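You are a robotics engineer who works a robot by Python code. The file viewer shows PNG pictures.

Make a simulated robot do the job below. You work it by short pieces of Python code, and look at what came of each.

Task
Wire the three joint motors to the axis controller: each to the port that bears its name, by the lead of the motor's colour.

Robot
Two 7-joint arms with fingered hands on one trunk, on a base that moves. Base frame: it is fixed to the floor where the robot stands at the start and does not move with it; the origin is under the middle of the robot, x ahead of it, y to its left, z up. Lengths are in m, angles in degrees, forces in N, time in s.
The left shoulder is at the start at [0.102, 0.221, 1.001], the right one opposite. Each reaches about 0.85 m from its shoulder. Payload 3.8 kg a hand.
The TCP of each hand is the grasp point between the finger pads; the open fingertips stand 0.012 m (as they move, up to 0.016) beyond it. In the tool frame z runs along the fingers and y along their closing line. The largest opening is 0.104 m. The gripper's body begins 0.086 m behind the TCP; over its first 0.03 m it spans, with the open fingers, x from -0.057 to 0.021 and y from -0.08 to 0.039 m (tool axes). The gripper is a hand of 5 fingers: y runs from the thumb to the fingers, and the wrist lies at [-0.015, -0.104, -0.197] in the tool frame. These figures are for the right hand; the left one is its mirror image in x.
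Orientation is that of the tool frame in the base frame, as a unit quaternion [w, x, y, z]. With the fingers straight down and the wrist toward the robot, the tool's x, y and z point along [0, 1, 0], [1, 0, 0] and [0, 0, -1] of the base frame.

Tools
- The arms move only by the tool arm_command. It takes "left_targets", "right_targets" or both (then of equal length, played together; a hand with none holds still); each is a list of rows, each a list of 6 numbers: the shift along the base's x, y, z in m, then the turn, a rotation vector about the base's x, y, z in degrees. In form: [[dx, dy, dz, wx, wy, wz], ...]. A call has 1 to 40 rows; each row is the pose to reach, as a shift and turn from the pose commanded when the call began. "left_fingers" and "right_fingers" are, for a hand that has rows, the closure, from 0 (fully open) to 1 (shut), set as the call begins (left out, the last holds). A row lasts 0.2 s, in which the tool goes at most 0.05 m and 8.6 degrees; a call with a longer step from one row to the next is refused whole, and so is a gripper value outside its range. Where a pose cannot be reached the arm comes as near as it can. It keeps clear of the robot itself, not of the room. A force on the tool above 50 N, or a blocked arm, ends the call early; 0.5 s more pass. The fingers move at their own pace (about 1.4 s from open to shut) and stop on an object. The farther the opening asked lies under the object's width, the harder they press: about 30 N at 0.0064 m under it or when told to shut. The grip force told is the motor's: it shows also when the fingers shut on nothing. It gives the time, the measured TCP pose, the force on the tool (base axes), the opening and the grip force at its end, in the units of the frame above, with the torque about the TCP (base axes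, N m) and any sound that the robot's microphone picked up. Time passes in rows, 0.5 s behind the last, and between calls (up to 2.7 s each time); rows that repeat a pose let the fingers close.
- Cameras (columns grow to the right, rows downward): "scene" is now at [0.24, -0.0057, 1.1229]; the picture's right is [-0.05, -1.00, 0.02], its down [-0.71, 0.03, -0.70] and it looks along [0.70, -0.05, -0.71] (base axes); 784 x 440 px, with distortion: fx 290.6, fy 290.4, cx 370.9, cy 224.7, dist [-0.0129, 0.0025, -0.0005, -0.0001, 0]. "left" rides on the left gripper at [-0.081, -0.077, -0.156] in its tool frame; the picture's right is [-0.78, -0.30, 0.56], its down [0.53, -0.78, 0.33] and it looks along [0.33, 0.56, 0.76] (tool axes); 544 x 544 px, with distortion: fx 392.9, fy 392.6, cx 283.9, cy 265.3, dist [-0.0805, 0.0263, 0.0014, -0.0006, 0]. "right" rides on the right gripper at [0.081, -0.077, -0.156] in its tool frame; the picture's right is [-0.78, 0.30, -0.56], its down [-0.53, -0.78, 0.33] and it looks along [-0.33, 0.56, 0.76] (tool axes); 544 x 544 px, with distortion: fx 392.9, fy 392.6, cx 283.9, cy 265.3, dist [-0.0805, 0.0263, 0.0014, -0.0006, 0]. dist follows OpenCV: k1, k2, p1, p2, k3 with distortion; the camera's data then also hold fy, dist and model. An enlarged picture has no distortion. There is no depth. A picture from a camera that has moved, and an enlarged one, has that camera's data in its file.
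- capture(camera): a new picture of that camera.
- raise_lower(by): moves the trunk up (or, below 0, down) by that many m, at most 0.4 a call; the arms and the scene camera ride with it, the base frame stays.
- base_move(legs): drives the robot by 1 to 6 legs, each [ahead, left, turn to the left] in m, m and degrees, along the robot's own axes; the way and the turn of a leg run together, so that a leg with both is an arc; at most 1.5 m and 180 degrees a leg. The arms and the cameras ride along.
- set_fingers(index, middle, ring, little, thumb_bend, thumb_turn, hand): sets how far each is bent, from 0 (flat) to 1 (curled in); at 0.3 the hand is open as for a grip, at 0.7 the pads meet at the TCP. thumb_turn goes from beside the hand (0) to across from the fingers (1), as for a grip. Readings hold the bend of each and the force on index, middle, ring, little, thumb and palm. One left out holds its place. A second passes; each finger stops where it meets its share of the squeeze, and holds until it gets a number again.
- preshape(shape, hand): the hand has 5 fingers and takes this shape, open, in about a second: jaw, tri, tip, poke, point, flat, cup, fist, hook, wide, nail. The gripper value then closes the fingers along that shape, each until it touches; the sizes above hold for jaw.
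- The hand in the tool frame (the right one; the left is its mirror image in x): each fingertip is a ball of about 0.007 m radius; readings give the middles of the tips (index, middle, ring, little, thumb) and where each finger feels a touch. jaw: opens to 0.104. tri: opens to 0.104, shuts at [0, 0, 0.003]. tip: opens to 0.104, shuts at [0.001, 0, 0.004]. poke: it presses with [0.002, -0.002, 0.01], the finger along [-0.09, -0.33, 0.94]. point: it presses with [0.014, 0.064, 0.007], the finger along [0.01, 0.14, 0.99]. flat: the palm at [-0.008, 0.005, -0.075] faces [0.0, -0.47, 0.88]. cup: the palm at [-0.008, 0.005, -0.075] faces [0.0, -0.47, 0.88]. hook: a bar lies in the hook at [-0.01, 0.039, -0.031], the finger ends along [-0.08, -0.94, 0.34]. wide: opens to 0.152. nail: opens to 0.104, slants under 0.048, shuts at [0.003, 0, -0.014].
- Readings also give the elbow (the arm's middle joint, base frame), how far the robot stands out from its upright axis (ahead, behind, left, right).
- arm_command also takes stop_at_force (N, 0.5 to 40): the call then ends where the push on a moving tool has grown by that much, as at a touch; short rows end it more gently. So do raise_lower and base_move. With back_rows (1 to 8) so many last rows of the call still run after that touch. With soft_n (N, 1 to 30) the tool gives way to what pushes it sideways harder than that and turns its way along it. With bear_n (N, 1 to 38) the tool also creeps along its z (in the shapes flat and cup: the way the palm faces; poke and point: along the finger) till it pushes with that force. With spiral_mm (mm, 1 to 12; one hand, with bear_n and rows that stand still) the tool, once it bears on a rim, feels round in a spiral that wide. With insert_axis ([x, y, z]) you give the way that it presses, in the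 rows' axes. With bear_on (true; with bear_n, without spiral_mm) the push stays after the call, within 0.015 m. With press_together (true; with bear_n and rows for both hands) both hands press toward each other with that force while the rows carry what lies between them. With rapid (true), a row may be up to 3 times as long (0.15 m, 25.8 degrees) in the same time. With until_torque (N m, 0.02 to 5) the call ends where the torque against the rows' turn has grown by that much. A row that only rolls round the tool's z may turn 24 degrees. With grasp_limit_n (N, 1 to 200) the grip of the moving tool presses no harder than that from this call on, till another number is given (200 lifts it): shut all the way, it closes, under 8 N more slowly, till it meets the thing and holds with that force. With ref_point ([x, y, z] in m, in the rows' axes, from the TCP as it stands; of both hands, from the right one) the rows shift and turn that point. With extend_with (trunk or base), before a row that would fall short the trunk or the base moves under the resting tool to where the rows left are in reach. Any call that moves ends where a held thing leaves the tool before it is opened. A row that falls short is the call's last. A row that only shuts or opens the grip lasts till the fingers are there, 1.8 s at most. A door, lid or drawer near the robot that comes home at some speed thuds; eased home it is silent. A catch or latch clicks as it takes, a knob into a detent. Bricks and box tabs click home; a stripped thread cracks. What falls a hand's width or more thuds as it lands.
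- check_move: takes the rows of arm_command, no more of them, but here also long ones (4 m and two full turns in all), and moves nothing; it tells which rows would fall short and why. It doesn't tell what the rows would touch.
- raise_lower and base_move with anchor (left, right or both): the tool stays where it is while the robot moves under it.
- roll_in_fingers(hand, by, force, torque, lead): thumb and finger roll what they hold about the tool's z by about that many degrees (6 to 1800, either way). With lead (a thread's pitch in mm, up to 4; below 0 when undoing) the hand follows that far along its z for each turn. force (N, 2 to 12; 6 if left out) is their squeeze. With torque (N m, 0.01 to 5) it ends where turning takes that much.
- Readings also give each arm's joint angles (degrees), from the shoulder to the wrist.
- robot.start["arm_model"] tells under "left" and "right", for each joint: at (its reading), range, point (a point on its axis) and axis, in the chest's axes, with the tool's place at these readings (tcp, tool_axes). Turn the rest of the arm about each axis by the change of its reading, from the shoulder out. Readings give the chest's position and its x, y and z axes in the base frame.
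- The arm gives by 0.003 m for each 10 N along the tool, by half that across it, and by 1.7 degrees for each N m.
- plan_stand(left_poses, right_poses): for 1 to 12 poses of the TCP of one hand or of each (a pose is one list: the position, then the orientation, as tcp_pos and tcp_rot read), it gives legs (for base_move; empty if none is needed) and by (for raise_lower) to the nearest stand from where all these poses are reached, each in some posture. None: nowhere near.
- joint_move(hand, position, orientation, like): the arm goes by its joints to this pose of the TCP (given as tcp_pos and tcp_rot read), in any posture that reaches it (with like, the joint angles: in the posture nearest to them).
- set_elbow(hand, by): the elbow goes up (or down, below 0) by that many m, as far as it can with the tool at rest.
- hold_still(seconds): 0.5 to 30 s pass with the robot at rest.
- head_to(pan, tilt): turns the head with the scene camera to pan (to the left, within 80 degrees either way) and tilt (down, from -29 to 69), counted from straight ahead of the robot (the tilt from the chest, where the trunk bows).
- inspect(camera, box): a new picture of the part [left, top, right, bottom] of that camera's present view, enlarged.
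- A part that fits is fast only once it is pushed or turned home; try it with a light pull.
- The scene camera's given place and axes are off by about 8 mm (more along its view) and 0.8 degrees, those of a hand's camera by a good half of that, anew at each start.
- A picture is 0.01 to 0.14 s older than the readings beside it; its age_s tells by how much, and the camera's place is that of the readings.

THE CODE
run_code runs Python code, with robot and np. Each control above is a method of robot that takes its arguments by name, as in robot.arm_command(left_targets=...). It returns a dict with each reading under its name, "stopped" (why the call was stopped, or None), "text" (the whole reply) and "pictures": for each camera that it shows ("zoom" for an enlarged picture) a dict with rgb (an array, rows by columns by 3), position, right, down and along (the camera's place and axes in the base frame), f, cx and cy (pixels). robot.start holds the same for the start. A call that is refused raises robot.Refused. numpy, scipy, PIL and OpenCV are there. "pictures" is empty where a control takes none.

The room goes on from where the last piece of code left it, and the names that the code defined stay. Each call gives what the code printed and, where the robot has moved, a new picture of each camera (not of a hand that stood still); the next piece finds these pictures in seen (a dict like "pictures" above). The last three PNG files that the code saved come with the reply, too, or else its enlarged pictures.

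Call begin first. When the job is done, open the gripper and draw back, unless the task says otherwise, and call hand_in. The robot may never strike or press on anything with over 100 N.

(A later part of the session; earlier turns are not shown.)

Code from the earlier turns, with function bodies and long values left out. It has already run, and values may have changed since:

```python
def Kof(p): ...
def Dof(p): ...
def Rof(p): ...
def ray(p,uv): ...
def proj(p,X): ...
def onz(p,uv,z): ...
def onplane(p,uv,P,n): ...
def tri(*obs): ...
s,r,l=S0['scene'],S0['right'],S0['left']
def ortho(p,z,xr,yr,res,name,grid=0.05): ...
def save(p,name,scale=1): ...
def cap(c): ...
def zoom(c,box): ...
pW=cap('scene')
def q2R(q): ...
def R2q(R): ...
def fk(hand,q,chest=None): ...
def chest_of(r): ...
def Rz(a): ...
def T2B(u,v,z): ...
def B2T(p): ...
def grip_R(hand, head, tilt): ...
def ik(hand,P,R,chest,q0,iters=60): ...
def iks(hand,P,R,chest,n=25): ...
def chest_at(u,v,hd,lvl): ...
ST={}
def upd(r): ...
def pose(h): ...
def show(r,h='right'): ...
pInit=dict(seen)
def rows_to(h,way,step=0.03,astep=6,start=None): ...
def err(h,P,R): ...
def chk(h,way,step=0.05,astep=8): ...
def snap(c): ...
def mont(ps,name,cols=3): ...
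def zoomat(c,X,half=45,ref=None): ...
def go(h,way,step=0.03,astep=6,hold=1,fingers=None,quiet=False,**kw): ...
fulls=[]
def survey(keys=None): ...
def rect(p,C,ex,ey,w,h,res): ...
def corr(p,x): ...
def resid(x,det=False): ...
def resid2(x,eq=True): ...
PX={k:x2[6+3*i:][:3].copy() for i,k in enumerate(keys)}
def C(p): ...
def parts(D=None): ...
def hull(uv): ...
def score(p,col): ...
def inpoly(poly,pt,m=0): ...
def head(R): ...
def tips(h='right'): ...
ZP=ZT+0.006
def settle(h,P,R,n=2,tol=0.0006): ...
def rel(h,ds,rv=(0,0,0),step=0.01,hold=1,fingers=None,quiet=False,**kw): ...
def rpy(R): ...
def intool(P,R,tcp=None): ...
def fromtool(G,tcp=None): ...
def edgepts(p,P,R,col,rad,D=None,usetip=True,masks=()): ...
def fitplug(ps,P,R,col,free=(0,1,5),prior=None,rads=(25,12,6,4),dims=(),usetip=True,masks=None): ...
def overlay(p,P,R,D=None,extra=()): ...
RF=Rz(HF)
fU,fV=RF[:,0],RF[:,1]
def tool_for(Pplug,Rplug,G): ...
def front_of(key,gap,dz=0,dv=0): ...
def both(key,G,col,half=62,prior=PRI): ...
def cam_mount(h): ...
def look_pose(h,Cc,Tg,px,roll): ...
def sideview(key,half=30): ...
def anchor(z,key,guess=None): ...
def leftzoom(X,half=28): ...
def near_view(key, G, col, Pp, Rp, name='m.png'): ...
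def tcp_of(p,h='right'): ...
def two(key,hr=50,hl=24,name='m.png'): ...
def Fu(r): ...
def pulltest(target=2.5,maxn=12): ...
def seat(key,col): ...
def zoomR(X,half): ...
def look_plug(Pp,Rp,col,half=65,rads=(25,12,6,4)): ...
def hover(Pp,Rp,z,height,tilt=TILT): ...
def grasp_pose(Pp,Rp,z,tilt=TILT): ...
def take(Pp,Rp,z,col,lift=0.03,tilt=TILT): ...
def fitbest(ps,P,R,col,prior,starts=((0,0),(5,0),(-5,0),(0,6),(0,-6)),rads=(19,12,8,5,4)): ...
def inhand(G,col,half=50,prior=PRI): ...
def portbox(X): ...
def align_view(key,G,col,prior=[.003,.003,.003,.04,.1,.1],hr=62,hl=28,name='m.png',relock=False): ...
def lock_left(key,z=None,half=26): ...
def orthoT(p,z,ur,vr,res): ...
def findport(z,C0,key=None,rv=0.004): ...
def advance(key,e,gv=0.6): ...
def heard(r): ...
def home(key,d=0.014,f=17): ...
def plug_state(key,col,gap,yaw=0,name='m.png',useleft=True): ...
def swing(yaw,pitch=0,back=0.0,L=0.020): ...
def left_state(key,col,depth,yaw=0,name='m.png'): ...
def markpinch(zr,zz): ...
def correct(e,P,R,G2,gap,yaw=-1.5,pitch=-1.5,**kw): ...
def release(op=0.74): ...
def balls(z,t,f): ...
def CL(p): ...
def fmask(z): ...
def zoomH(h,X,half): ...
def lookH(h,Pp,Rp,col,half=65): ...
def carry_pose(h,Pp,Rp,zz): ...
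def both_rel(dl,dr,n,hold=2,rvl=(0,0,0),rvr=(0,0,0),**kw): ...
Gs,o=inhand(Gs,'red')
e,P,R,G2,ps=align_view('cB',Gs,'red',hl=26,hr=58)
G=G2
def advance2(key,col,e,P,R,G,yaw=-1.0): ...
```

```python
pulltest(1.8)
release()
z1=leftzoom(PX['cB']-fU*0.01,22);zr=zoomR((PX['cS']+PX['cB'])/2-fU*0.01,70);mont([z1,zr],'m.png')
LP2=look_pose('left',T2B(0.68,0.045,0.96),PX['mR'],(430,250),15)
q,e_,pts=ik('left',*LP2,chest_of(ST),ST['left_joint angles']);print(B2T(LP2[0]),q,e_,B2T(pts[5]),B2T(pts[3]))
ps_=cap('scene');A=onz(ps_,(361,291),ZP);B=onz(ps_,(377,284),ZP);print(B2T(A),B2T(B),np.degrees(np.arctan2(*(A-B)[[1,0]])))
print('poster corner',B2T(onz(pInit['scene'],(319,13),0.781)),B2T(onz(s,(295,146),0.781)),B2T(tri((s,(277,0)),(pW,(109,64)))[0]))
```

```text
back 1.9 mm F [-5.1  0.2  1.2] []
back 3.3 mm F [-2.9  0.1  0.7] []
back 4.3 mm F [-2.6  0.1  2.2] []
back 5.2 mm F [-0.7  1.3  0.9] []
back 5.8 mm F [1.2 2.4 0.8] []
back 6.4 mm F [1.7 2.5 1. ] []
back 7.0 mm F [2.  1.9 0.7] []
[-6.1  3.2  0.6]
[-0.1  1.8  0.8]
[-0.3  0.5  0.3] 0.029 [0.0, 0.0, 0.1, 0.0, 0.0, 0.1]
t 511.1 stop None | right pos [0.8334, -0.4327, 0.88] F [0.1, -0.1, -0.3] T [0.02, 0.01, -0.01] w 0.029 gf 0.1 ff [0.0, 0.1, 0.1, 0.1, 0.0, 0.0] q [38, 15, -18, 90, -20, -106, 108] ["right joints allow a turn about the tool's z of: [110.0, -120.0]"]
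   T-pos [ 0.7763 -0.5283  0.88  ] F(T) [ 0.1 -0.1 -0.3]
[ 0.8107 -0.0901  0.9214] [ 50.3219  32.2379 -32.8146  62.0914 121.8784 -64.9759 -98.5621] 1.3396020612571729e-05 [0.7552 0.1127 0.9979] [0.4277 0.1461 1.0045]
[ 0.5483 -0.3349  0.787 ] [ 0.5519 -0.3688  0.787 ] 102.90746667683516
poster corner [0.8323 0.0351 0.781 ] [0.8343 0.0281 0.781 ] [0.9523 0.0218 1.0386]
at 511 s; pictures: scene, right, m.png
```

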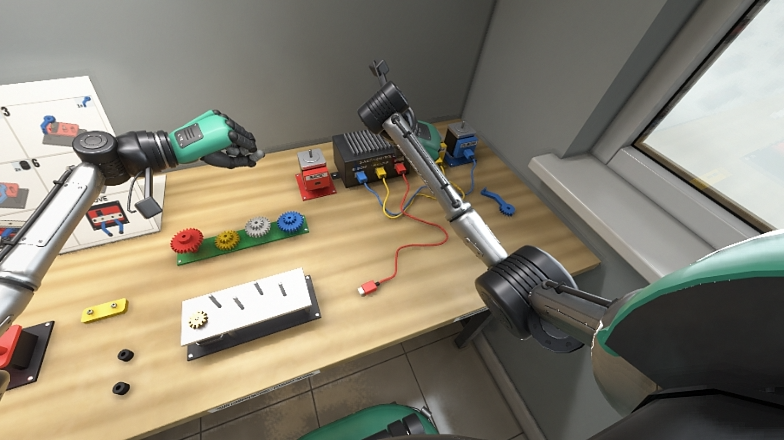

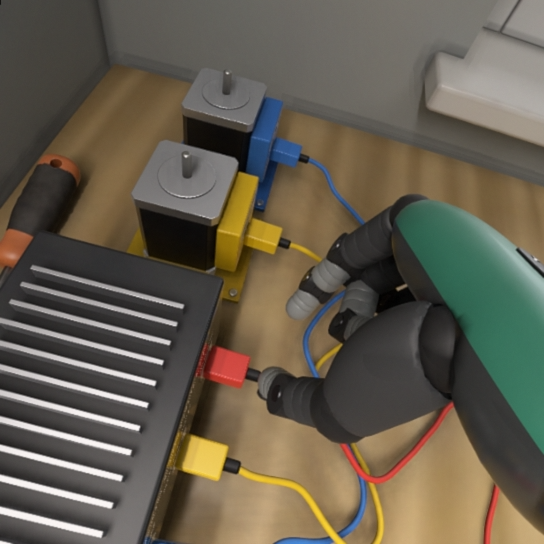

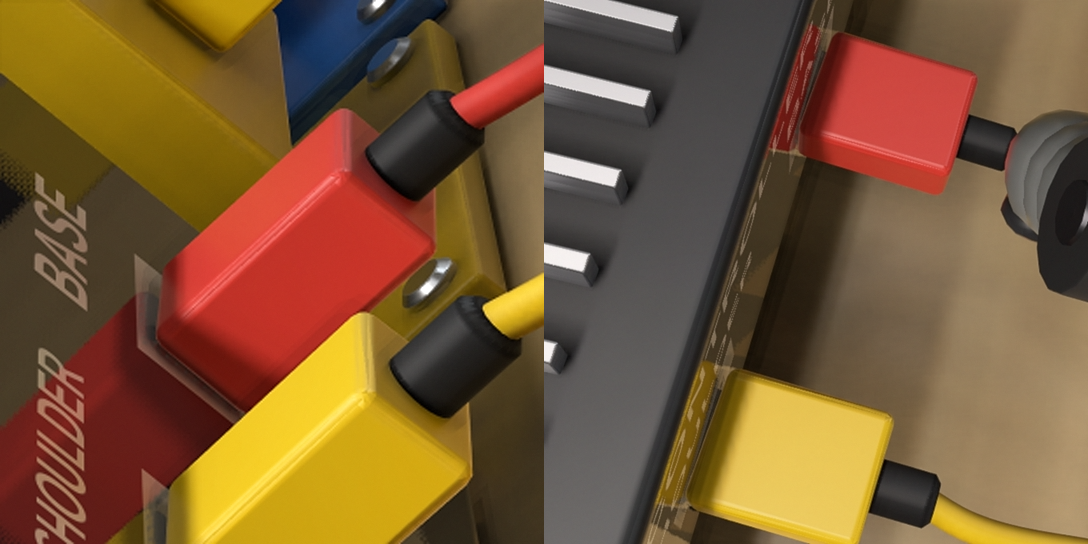

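```python
go('left',[LP2],step=0.02,hold=2,stop_at_force=4)
Py=T2B(0.543,-0.347,ZP)
way=[(T2B(0.71,-0.48,0.89),grip_R('right',45,25)),(T2B(0.62,-0.41,0.87),grip_R('right',85,25))]
last=[(T2B(0.545,-0.352,0.84),grip_R('right',103,25))]
chk('right',way+last+[grasp_pose(Py,Rz(103),0.792)])
go('right',way,step=0.025,astep=6,hold=0)
go('right',last,step=0.02,astep=5,hold=3)
zr=zoomR(Py,65)
```

```text
t 516.5 stop None | left pos [0.8165, 0.0046, 0.9209] F [0.8, -0.1, 0.1] T [-0.03, -0.03, -0.01] w 0.096 gf 0.1 ff [0.0, 0.0, 0.0, 0.0, 0.0, 0.0] q [50, 32, -32, 62, 122, -66, -99] ["left joints allow a turn about the tool's z of: [90.0, -50.0]"]
   T-pos [ 0.8113 -0.0921  0.9209] err(T) [-0.0006  0.002   0.0005] [0.37 0.05 0.32] elbow [0.43 0.14 1.  ]
every row is in reach
right fingertips at the last pose, as now bent (base frame): [[0.601, -0.278, 0.789], [0.584, -0.311, 0.832], [0.585, -0.33, 0.832], [0.585, -0.343, 0.832], [0.559, -0.288, 0.79]]
t 519.9 stop None | right pos [0.666, -0.3343, 0.8706] F [0.0, -0.3, 0.1] T [-0.02, 0.0, 0.0] w 0.029 gf 0.1 ff [0.0, 0.1, 0.1, 0.0, 0.0, 0.1] q [-3, 46, -6, 133, 34, -65, 55] ["right joints allow a turn about the tool's z of: [110.0, -220.0]"]
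   T-pos [ 0.6217 -0.4108  0.8706] err(T) [-0.0017  0.0008 -0.0006] [-0.01  0.23 -0.05] elbow [ 0.22 -0.64  0.96]
t 521.6 stop None | right pos [0.5829, -0.2868, 0.8406] F [0.3, 0.3, 0.4] T [-0.03, -0.03, 0.0] w 0.029 gf 0.0 ff [0.0, 0.0, 0.1, 0.0, 0.0, 0.0] q [-13, 50, -9, 139, 38, -56, 43] ["right joints allow a turn about the tool's z of: [60.0, -220.0]"]
   T-pos [ 0.5448 -0.3538  0.8406] err(T) [ 0.0002  0.0018 -0.0006] [ 0.08 -0.01 -0.07] elbow [ 0.19 -0.66  0.98]
at 522 s; pictures: scene, right, left, 787_zoom.png
```

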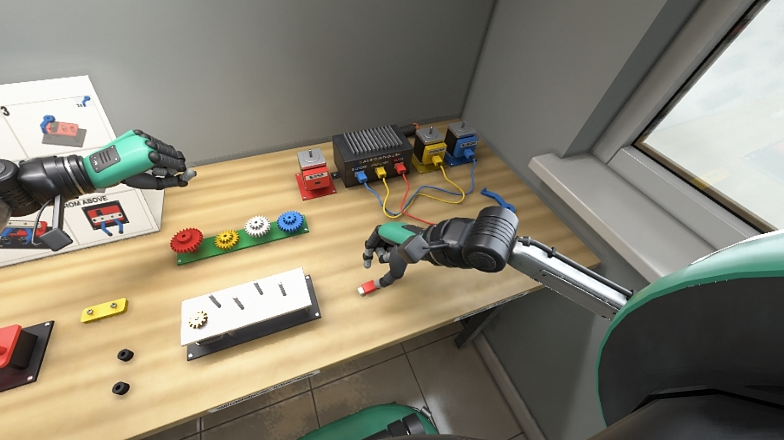

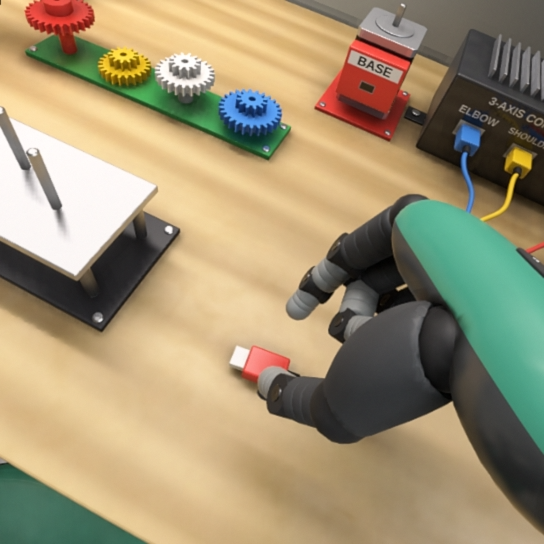

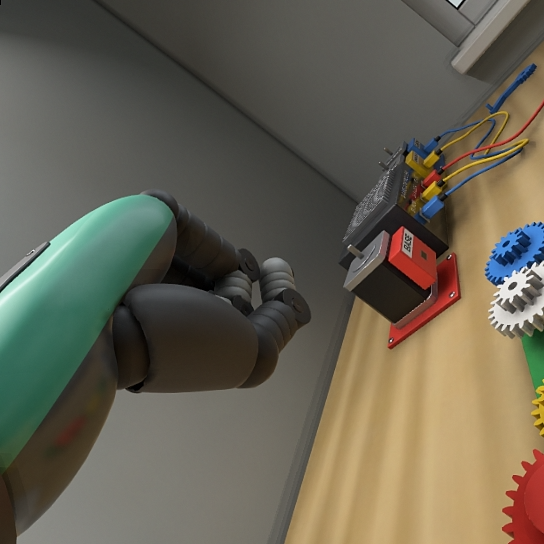

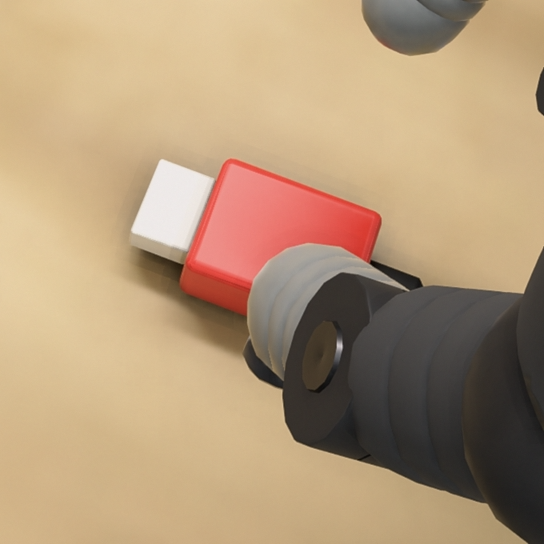

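```python
Pp,Rp,z=look_plug(onz(zr,(280,250),ZP),Rz(103),'red');o1=overlay(z,Pp,Rp)
rel('right',[0,0,0],hold=2,fingers=0.69,quiet=True)
hover(Pp,Rp,z,0.808)
Pp,Rp,z=look_plug(Pp,Rp,'red');o2=overlay(z,Pp,Rp)
d=grasp_pose(Pp,Rp,0.808)[0]-z['tcp'][0];print(d)
assert np.linalg.norm(d)<0.004
G,o=take(Pp,Rp,z,'red');mont([o1,o2,o],'m.png')
```

```text
plug [ 0.5454 -0.3471  0.787 ] 102.2 (106, 0.42)
move [  1.4   1.7 -33.2] [ 0.1  0.1 -0.8]
t 523.7 stop None | right pos [0.5836, -0.2827, 0.8059] F [0.6, -0.8, -0.3] T [0.01, -0.03, 0.0] w 0.0322 gf 0.1 ff [0.1, 0.0, 0.0, 0.1, 0.1, 0.0] q [-14, 47, -13, 134, 33, -52, 42] ["right joints allow a turn about the tool's z of: [70.0, -30.0]"]
   T-pos [ 0.546  -0.3498  0.8059] F(T) [ 0.  -0.1  0.1]
plug [ 0.5445 -0.3458  0.787 ] 101.7 (125, 0.68)
[-0.0001 -0.0006  0.0011]
move [-0.2 -0.6 -7.9] [-0.1 -0.  -0.4]
t 524.4 stop None | right pos [0.5829, -0.2842, 0.7989] F [-0.8, -0.1, 0.5] T [0.03, 0.02, 0.02] w 0.0322 gf 0.1 ff [0.1, 0.0, 0.0, 0.1, 0.0, 0.0] q [-15, 46, -13, 134, 32, -51, 42] ["right joints allow a turn about the tool's z of: [70.0, -30.0]"]
   T-pos [ 0.5451 -0.3512  0.7989] F(T) [-0.1 -0.2 -0.2]
t 526.8 stop stopped in row 9 (right hand): the force on the tool changed by as much as was asked; the commanded pose now lies on the row's line, as far along as the tool got | right pos [0.5832, -0.2845, 0.7929] F [0.2, 0.3, 0.2] T [0.0, 0.03, 0.01] w 0.0331 gf 0.1 ff [0.1, 0.0, 0.1, 0.1, 1.1, 0.0] q [-14, 46, -14, 133, 32, -50, 42] ["right joints allow a turn about the tool's z of: [80.0, -30.0]", "stopped in row 9 (right hand): the force on the tool changed by as much as was asked; the commanded pose now lies on the row's line, as far along as the tool got"]
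   T-pos [ 0.5454 -0.3516  0.7929] F(T) [0.2 0.3 0.2]
[None, None, None, None, [-0.0052, -0.026, 0.0117]]
t 529.5 stop None | right pos [0.5853, -0.2849, 0.793] F [0.2, 0.0, 0.0] T [0.02, 0.02, 0.03] w 0.0135 gf 20.3 ff [18.7, 0.0, 0.0, 0.0, 18.7, 0.0] q [-14, 46, -14, 133, 32, -50, 42] ["right joints allow a turn about the tool's z of: [80.0, -30.0]"]
   T-pos [ 0.5474 -0.3522  0.793 ] F(T) [ 0.2 -0.1  0.1]
[[0.0012, 0.009, 0.0045], None, None, None, [0.0002, -0.0087, 0.0039]]
t 531.0 stop None | right pos [0.5847, -0.2826, 0.822] F [-0.1, 0.6, -0.3] T [-0.01, -0.03, 0.0] w 0.0128 gf 20.7 ff [18.4, 0.0, 0.0, 0.1, 18.4, 0.0] q [-13, 47, -12, 137, 34, -55, 44] ["right joints allow a turn about the tool's z of: [70.0, -220.0]"]
   T-pos [ 0.5471 -0.3498  0.822 ] F(T) [-0.2  0.3 -0.3]
plug [ 0.545  -0.3437  0.8156] ypr [104.4   2.    1.5] (164, 0.41) in tool [2.  0.5 8.3] [2.8 2.  1.4]
at 531 s; pictures: scene, right, m.png
```

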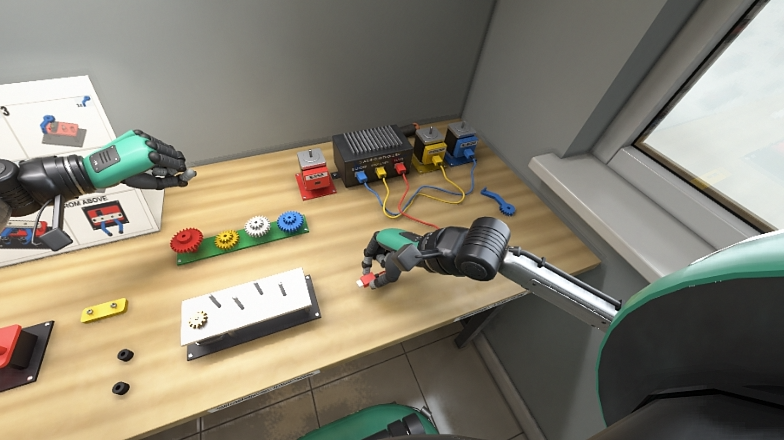

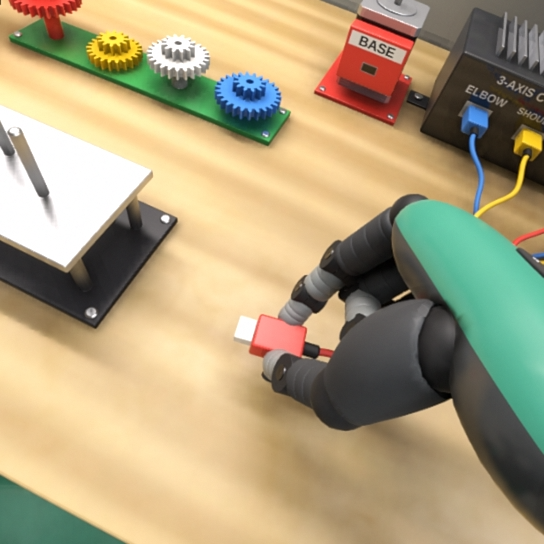

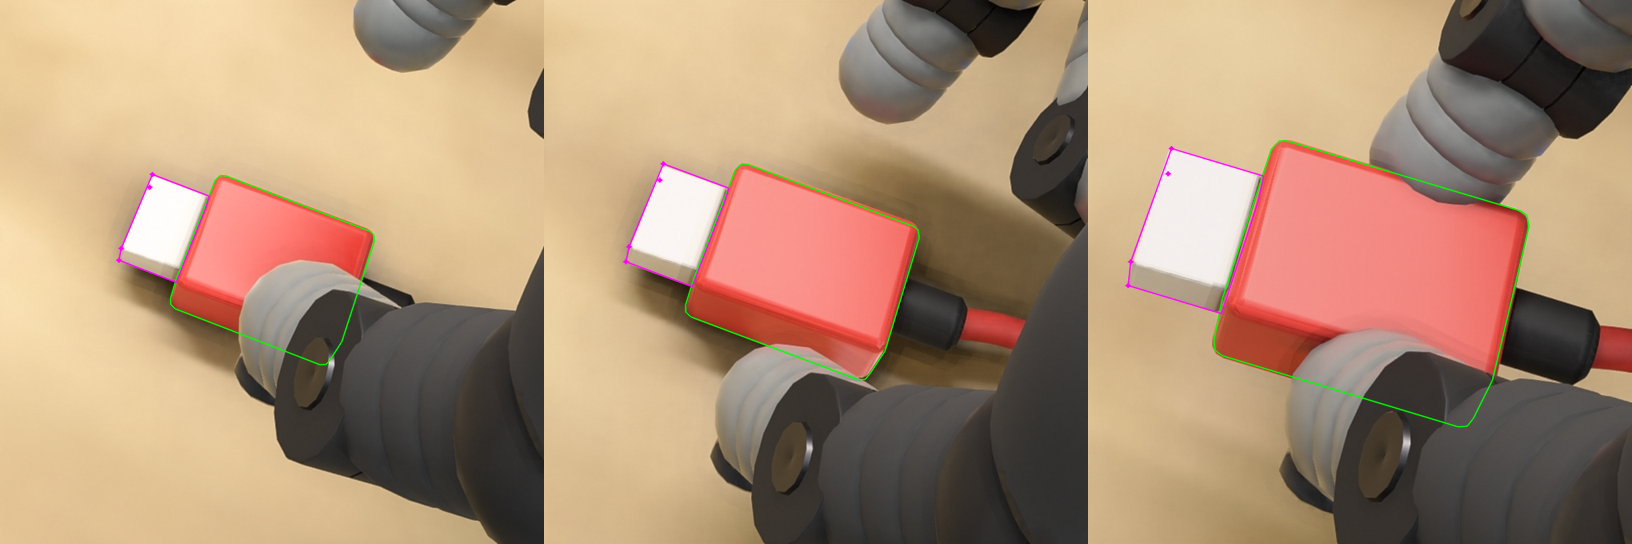

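```python
way=[tool_for(T2B(0.60,-0.35,0.85),Rz(85),G),tool_for(T2B(0.68,-0.345,0.85),Rz(50),G),tool_for(T2B(0.75,-0.33,0.838),Rz(15),G),tool_for(front_of('mR',0.019),RF,G)]
chk('right',way)
go('right',way,step=0.015,astep=5,hold=3)
G,o=inhand(G,'red');mont([o],'m0.png')
e,P,R,G2,ps=align_view('mR',G,'red',hl=30,relock=True)
```

```text
every row is in reach
right fingertips at the last pose, as now bent (base frame): [[0.81, -0.239, 0.823], [0.771, -0.226, 0.875], [0.753, -0.225, 0.872], [0.74, -0.224, 0.872], [0.807, -0.212, 0.823]]
t 536.5 stop None | right pos [0.806, -0.2266, 0.8257] F [0.4, -0.3, 0.2] T [-0.01, 0.01, -0.02] w 0.0128 gf 20.2 ff [18.5, 0.0, 0.1, 0.1, 18.4, 0.0] q [41, -5, -36, 73, -31, -106, 126] ["right joints allow a turn about the tool's z of: [70.0, -160.0]"]
   T-pos [ 0.7735 -0.3204  0.8257] err(T) [ 0.0001  0.0017 -0.0008] [-0.13  0.09 -0.23] elbow [ 0.41 -0.4   0.94]
plug [ 0.7798 -0.3209  0.8199] ypr [ 6.9 -3.  -0.2] (161, 0.16) in tool [2.2 0.6 8.6] [ 3.2 -1.   1.1]
left lock shift [ 0.8  0.6 -0.4] 0.77
ypr rel [ 1.  -5.3 -1. ] (210, 0.49) tip-port (u,v,z) mm [-19.2   0.1   2.3] in tool [2.2 0.7 9.1] shiftR [-1.   1.  -0.6] 0.59
at 537 s; pictures: scene, right, m0.png, m.png
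```

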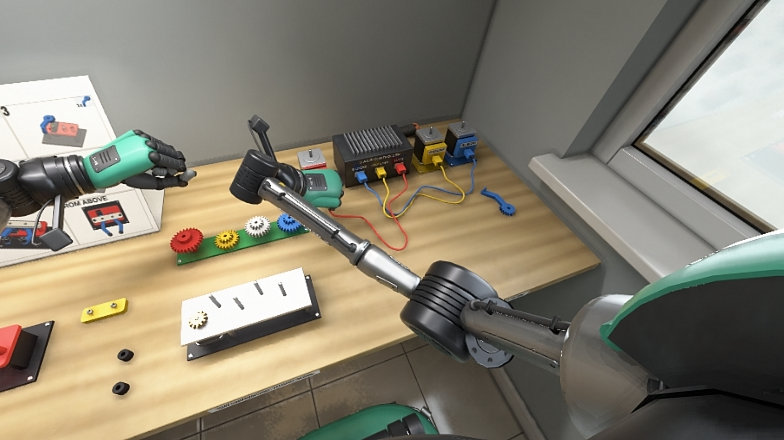

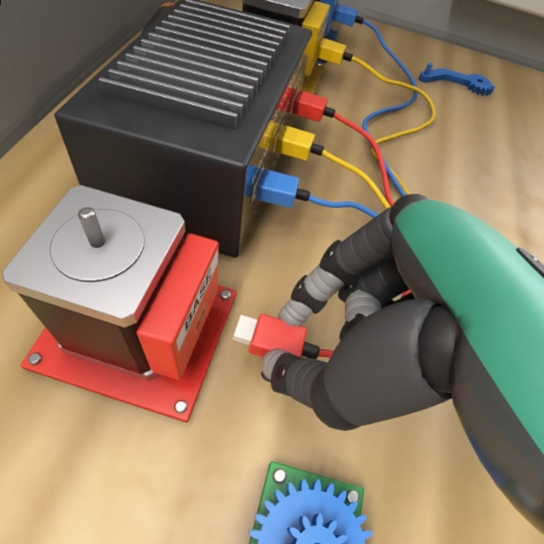

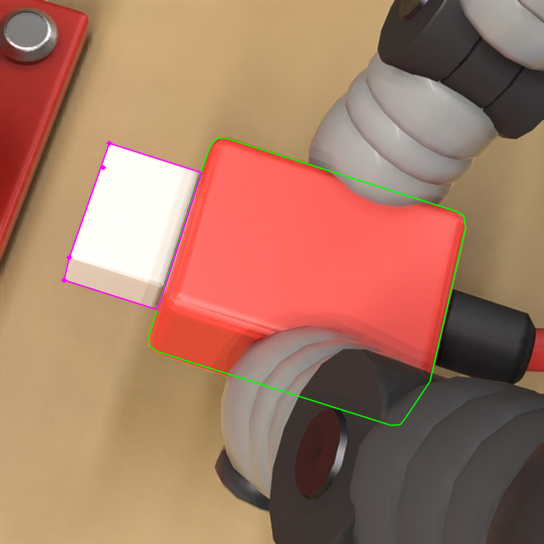

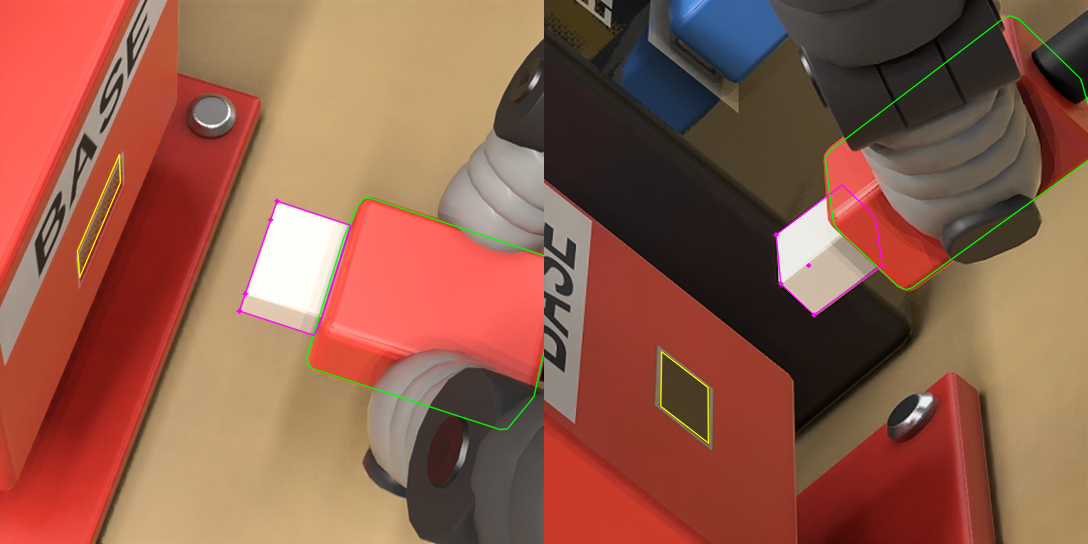

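```python
G=G2
correct(e,P,R,G2,0.015)
e,P,R,G2,ps=align_view('mR',G,'red',hl=30,hr=58,name='m0.png');G=G2
if abs(e[1])<0.0025 and abs(e[2])<0.002: advance2('mR','red',e,P,R,G,yaw=-2)
```

```text
move [ 4.7  0.9 -0.5] [ 1.   3.8 -2.4]
ypr rel [-0.4 -1.8  0.1] (189, 0.39) tip-port (u,v,z) mm [-14.4  -0.8  -0.8] in tool [ 2.2  1.3 10. ] shiftR [-0.4  0.2 -0.1] 0.77
near: tip-port [-3.4  0.1  0.6] [-1.5 -2.7  0.3] (153, 0.47)
t 542.0 stop stopped in row 10 (right hand): the force on the tool changed by as much as was asked; the commanded pose now lies on the row's line, as far along as the tool got | right pos [0.8278, -0.2225, 0.8275] F [-2.4, 0.0, -0.5] T [0.03, 0.02, 0.0] w 0.0128 gf 20.1 ff [19.3, 0.1, 0.0, 0.0, 18.6, 0.1] q [54, -1, -48, 61, -9, -108, 135] ["right joints allow a turn about the tool's z of: [50.0, -150.0]", "stopped in row 10 (right hand): the force on the tool changed by as much as was asked; the commanded pose now lies on the row's line, as far along as the tool got"]
   T-pos [ 0.7956 -0.3189  0.8275] F(T) [-2.4  0.3 -0.5]
at 542 s; pictures: scene, right, m0.png, m.png
```

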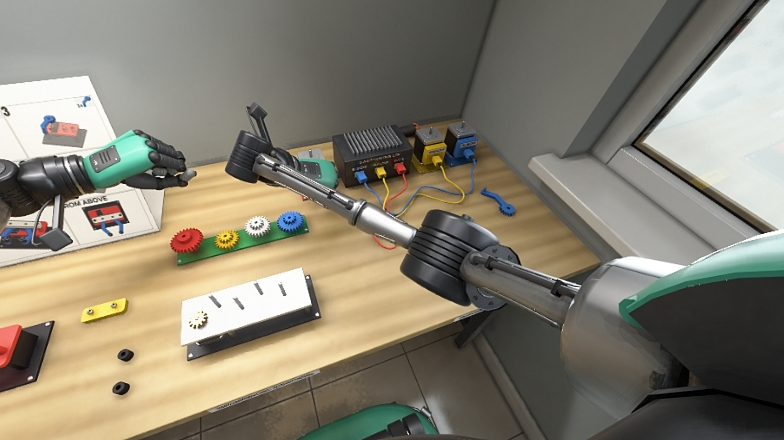

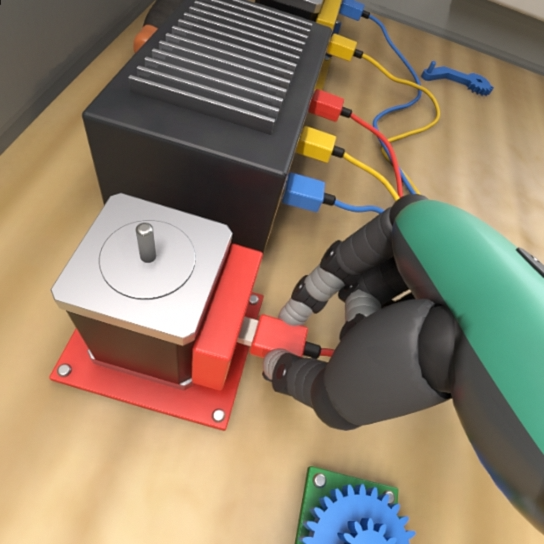

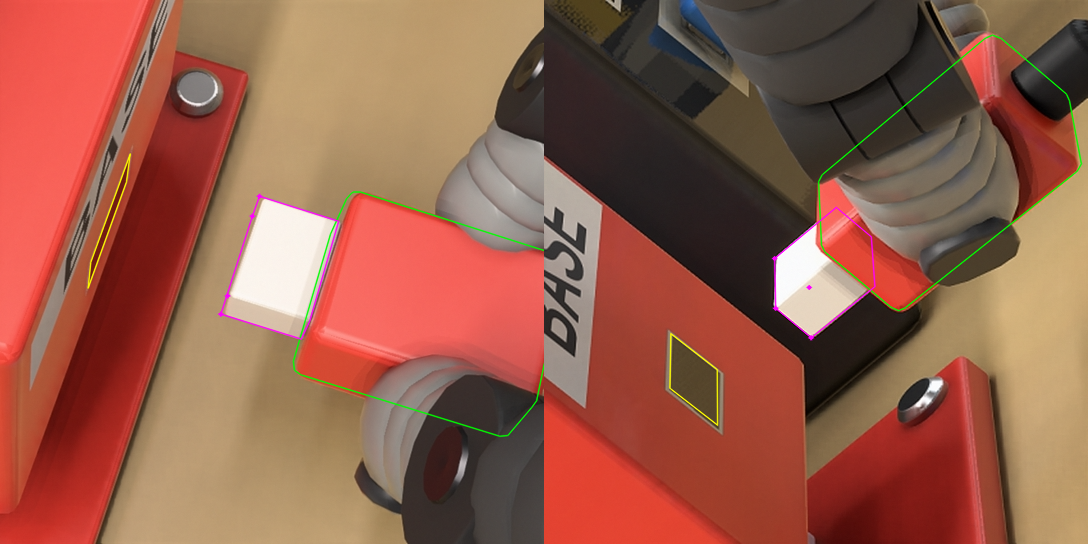

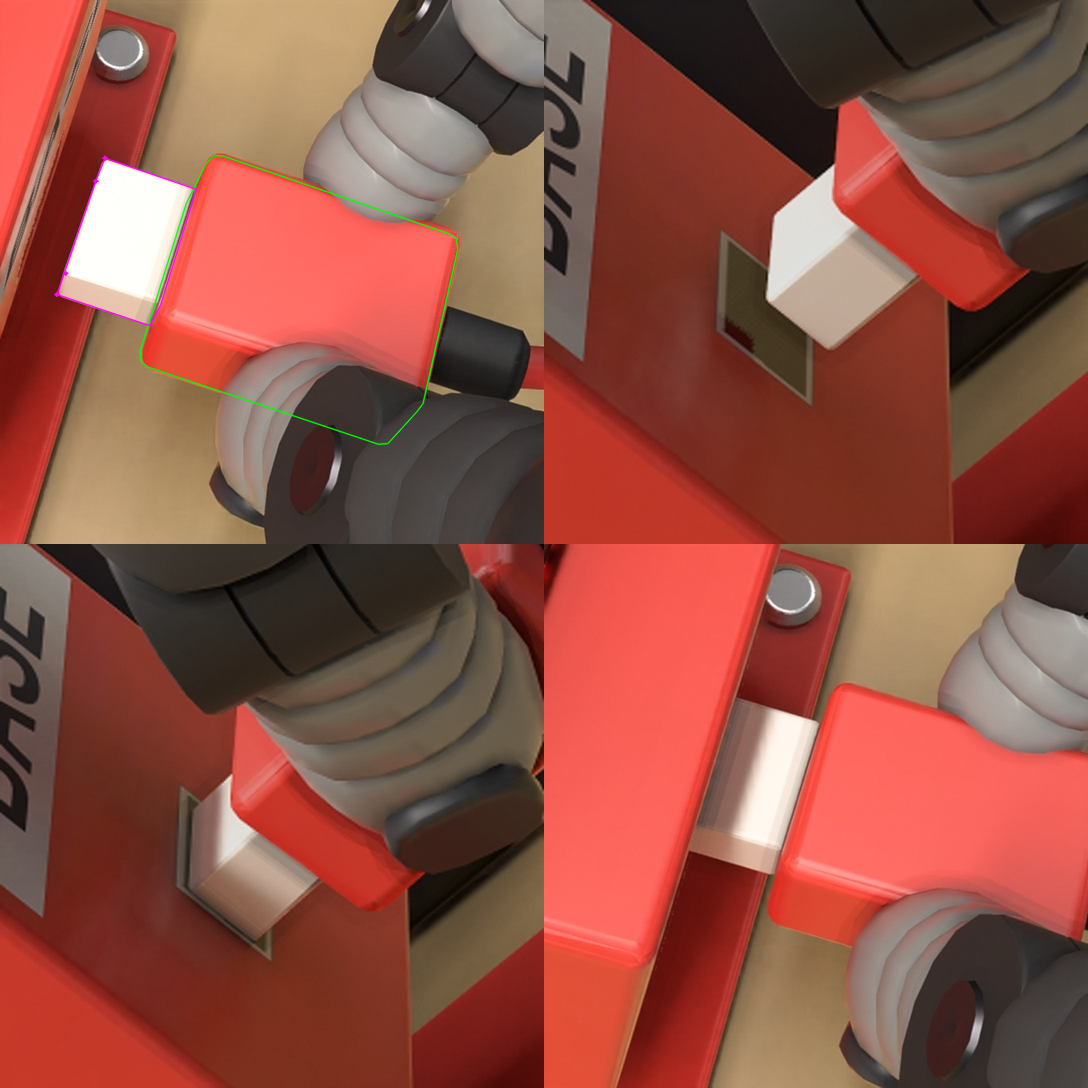

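```python
swing(-2,0,0.0,L=0.022)
r=home('mR',0.015,12);print(ST['right_fingertips'])
```

```text
t 542.8 stop None | right pos [0.8277, -0.2217, 0.8266] F [-1.4, -0.5, 0.1] T [0.05, 0.01, -0.01] w 0.0129 gf 19.8 ff [19.0, 0.0, 0.0, 0.1, 18.5, 0.0] q [56, -2, -50, 58, -8, -108, 138] ["right joints allow a turn about the tool's z of: [50.0, -150.0]"]
   T-pos [ 0.7956 -0.3181  0.8266] F(T) [-1.4 -0.5 -0.3]
t 545.6 stop stopped in row 11 (right hand): the force on the tool changed by as much as was asked; the commanded pose now lies on the row's line, as far along as the tool got | right pos [0.8335, -0.2209, 0.8276] F [-5.0, -0.4, 0.1] T [-0.06, 0.02, -0.02] w 0.0118 gf 29.8 ff [28.2, 0.1, 0.0, 0.1, 27.5, 0.0] q [60, -1, -56, 56, 0, -107, 141] ["right joints allow a turn about the tool's z of: [50.0, -150.0]", "stopped in row 11 (right hand): the force on the tool changed by as much as was asked; the commanded pose now lies on the row's line, as far along as the tool got"]
   T-pos [ 0.8015 -0.318   0.8276] F(T) [-5.   0.2  0.1]
[]
[[0.0011, 0.013, 0.0041], [-0.0087, -0.0016, -0.059], [-0.0254, -0.0039, -0.0648], [-0.0373, -0.0062, -0.0708], [0.0005, -0.0134, 0.0016]]
at 546 s; pictures: scene, right, m.png
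```

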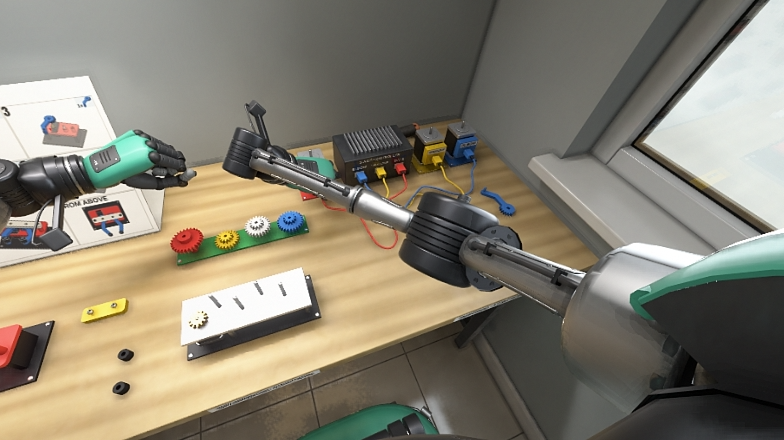

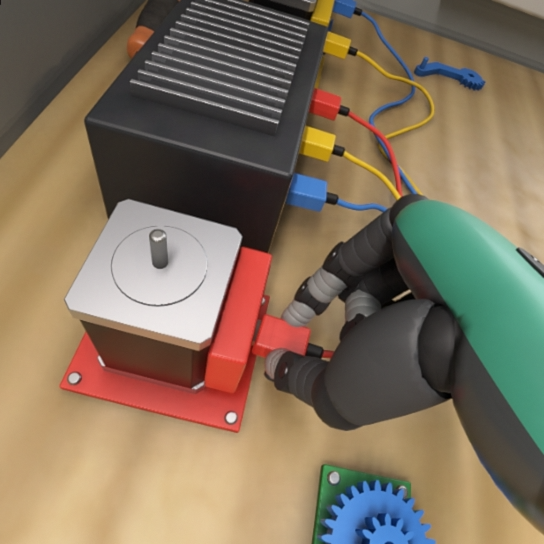

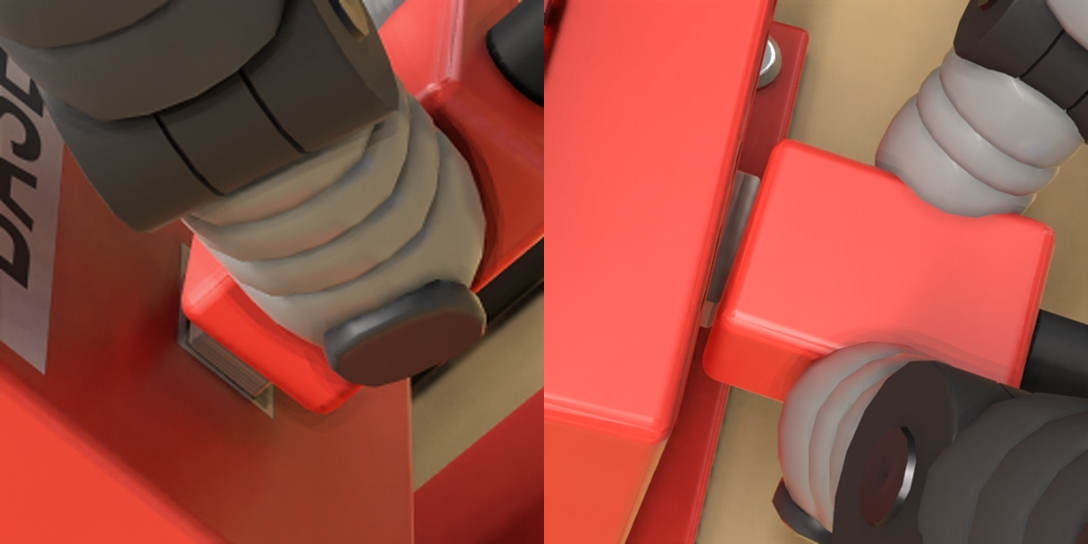

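```python
swing(1,0,0.0,L=0.018)
r=home('mR',0.010,15);print(ST['right_fingertips'])
```

```text
t 546.5 stop None | right pos [0.8335, -0.2211, 0.8276] F [-5.1, -1.3, -0.6] T [0.02, 0.03, -0.05] w 0.0119 gf 29.8 ff [28.5, 0.1, 0.1, 0.0, 28.1, 0.1] q [59, 0, -56, 57, 0, -107, 140] ["right joints allow a turn about the tool's z of: [50.0, -150.0]"]
   T-pos [ 0.8015 -0.3182  0.8276] F(T) [-4.5 -0.1  0.4]
t 549.1 stop None | right pos [0.8374, -0.2212, 0.8266] F [-14.8, -3.4, -0.1] T [-0.03, 0.04, -0.07] w 0.0119 gf 30.1 ff [28.7, 0.0, 0.0, 0.0, 27.1, 0.0] q [60, -1, -55, 53, 0, -106, 140] ["right joints allow a turn about the tool's z of: [40.0, -150.0]", 'heard: snap']
   T-pos [ 0.8053 -0.3188  0.8266] F(T) [-15.   -1.1   0.6]
['heard: snap']
[[0.0006, 0.0138, 0.0044], [-0.0087, -0.0016, -0.059], [-0.0254, -0.0039, -0.0648], [-0.0373, -0.0062, -0.0708], [-0.0019, -0.0116, 0.0017]]
at 549 s; pictures: scene, right, m.png
```

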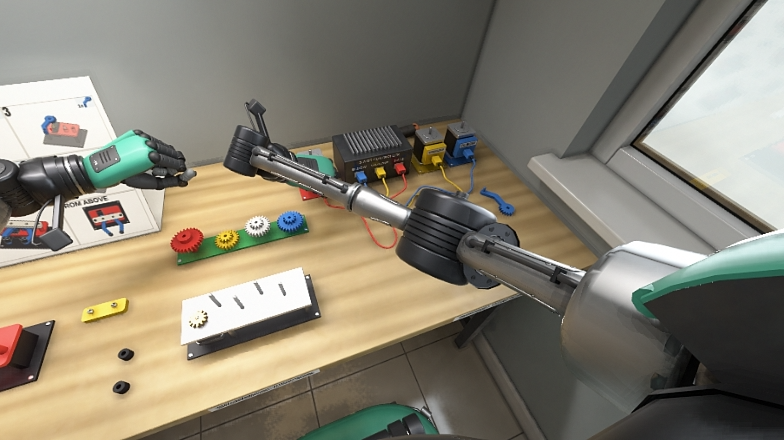

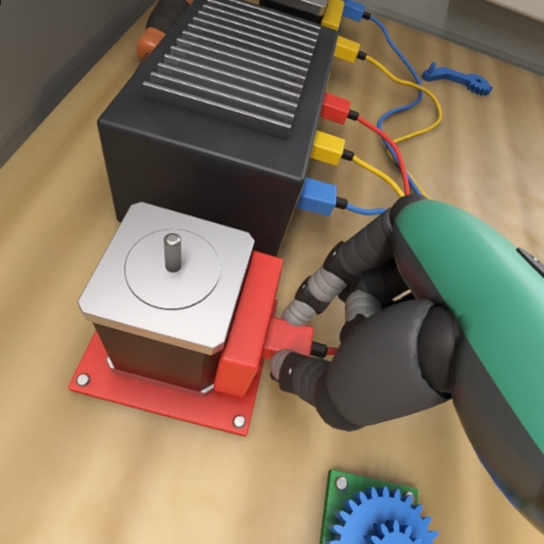

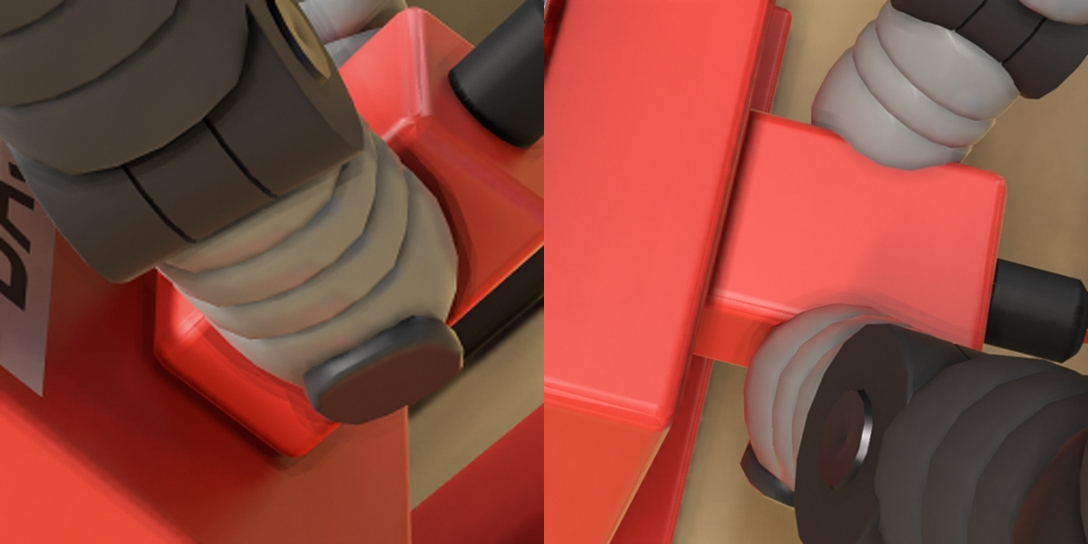

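```python
pulltest(1.8); release()
```

```text
back 3.0 mm F [-11.7  -2.4   0.8] []
back 5.6 mm F [-6.7 -1.8 -0.1] []
back 7.2 mm F [-5.5 -1.7 -0.2] []
back 8.6 mm F [-2.6 -0.7 -0.5] []
back 9.6 mm F [-0.5 -0.4  0.2] []
back 10.2 mm F [ 0.6 -0.1 -0.2] []
back 10.8 mm F [ 2.   0.5 -0.4] []
[-7.3 -0.9  1.1]
[-3.1 -0.4  0.8]
[-0.6 -0.6  0. ] 0.0279 [0.0, 0.0, 0.0, 0.0, 0.0, 0.0]
t 563.3 stop None | right pos [0.8122, -0.2238, 0.8809] F [0.6, 1.0, -0.3] T [-0.02, -0.02, 0.0] w 0.0279 gf 0.0 ff [0.0, 0.0, 0.0, 0.1, 0.0, 0.0] q [72, 10, -74, 71, 26, -115, 151] ["right joints allow a turn about the tool's z of: [20.0, -160.0]"]
   T-pos [ 0.78   -0.3184  0.8809] F(T) [ 0.7  0.9 -0.3]
at 563 s; pictures: scene, right
```

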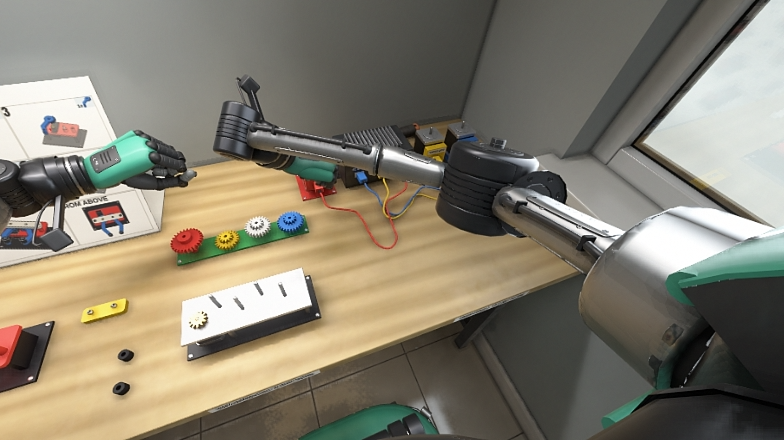

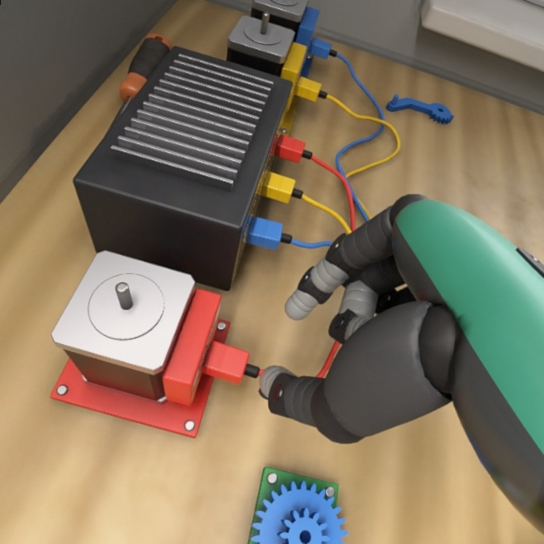

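```python
r=go('right',[(T2B(0.74,-0.40,0.93),None),(T2B(0.66,-0.52,0.93),grip_R('right',45,10))],hold=2)
```

```text
t 566.3 stop None | right pos [0.7173, -0.4383, 0.932] F [0.1, -0.1, -0.2] T [0.03, 0.0, 0.02] w 0.0278 gf 0.0 ff [0.1, 0.1, 0.0, 0.1, 0.0, 0.0] q [90, 74, -93, 127, 45, -87, 111] ["right joints allow a turn about the tool's z of: [70.0, -260.0]"]
   T-pos [ 0.6604 -0.5201  0.932 ] err(T) [-0.0004  0.0001 -0.002 ] [ 0.29  0.31 -0.06] elbow [ 0.34 -0.71  1.16]
at 566 s; pictures: scene, right
```

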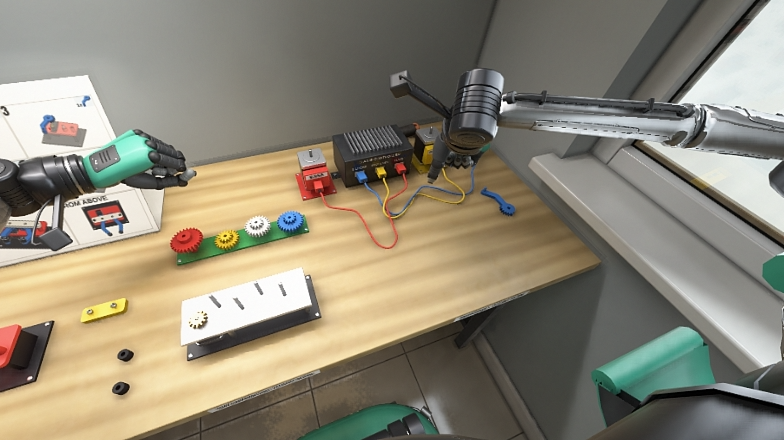

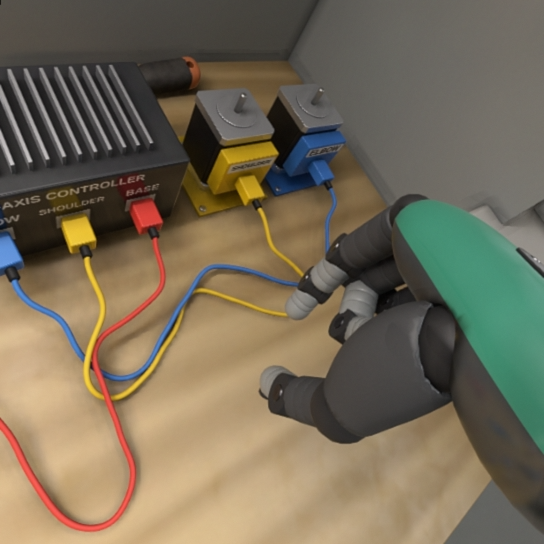

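```python
ur=(0.58,0.80);vr=(-0.78,-0.44)
pr=C(cap('right'))
zs=zoomat('scene',T2B(0.69,-0.61,0.785),110,C(cap('scene'))) if False else C(zoom('scene',[370,130,550,260]))
a=orthoT(pr,0.785,ur,vr,0.0005);b=orthoT(zs,0.785,ur,vr,0.0005);c=orthoT(C(fulls[2]),0.785,ur,vr,0.0005)
mont([a,b,c],'m.png',2)
```

```text
at 566 s; pictures: m.png
```

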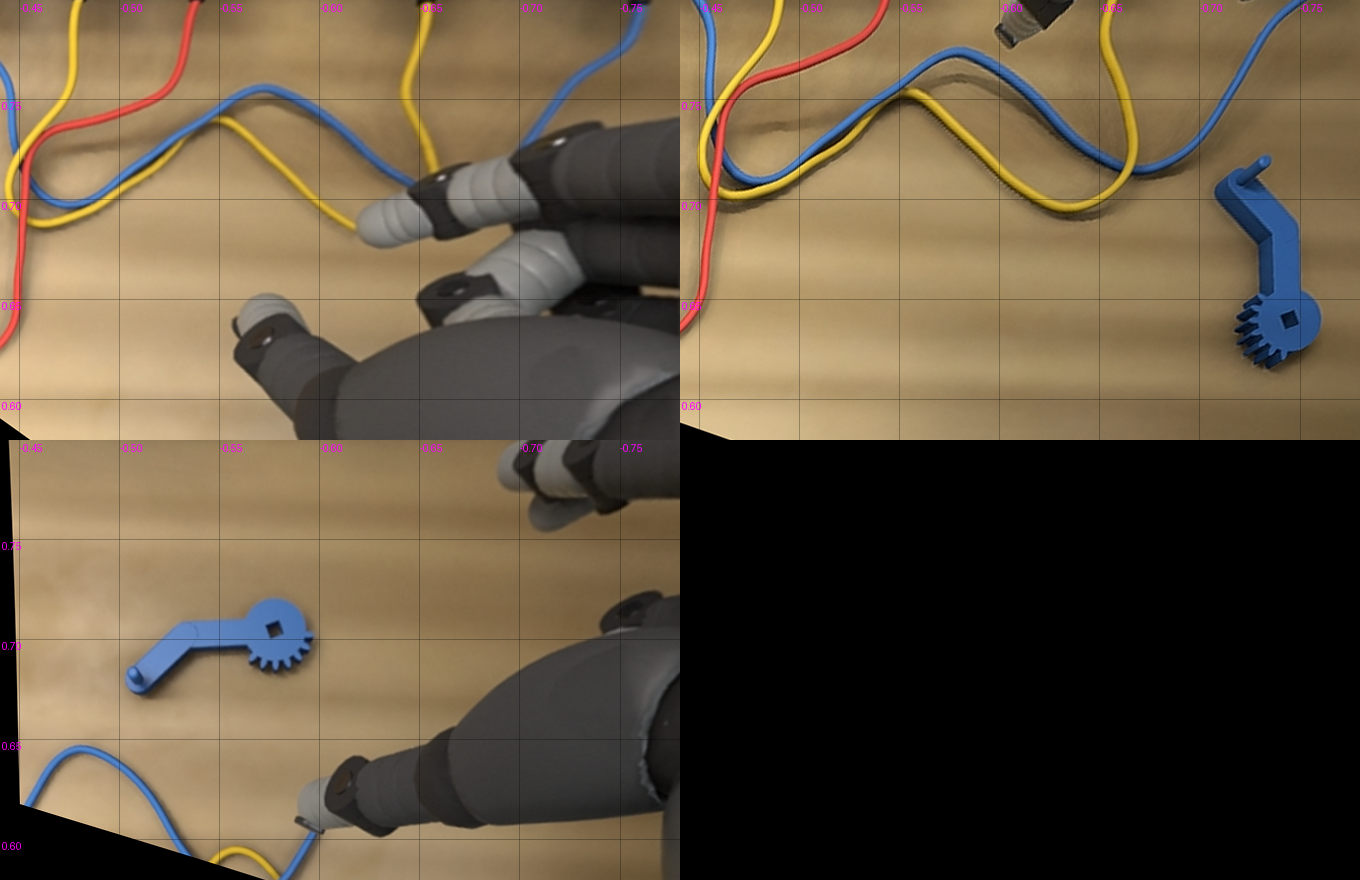

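```python
r=upd(robot.preshape(shape='nail',hand='right'))
r=rel('right',[0,0,0],hold=7,fingers=0.78)
print(np.round(ST['right_fingertips'],4))
way=[(T2B(0.651,-0.68,0.90),grip_R('right',20,0)),(T2B(0.651,-0.725,0.86),grip_R('right',8,0))]
print(chk('right',way))
```

```text
t 570.6 stop None | right pos [0.7172, -0.4384, 0.932] F [0.2, 0.3, -0.4] T [-0.03, 0.02, 0.0] w 0.023 gf 0.2 ff [0.0, 0.1, 0.0, 0.0, 0.0, 0.0] q [90, 74, -93, 126, 45, -87, 111] ["right joints allow a turn about the tool's z of: [70.0, -260.0]"]
   T-pos [ 0.6602 -0.5202  0.932 ] F(T) [0.2 0.  0.1]
[[ 0.0028  0.0176 -0.0138]
 [-0.0092 -0.0051 -0.0468]
 [-0.0249 -0.0068 -0.0549]
 [-0.0366 -0.0082 -0.0614]
 [ 0.002  -0.0199 -0.0149]]
every row is in reach
right fingertips at the last pose, as now bent (base frame): [[0.737, -0.66, 0.872], [0.722, -0.64, 0.905], [0.706, -0.639, 0.913], [0.694, -0.64, 0.92], [0.731, -0.622, 0.873]]
None
at 571 s; pictures: scene, right
```

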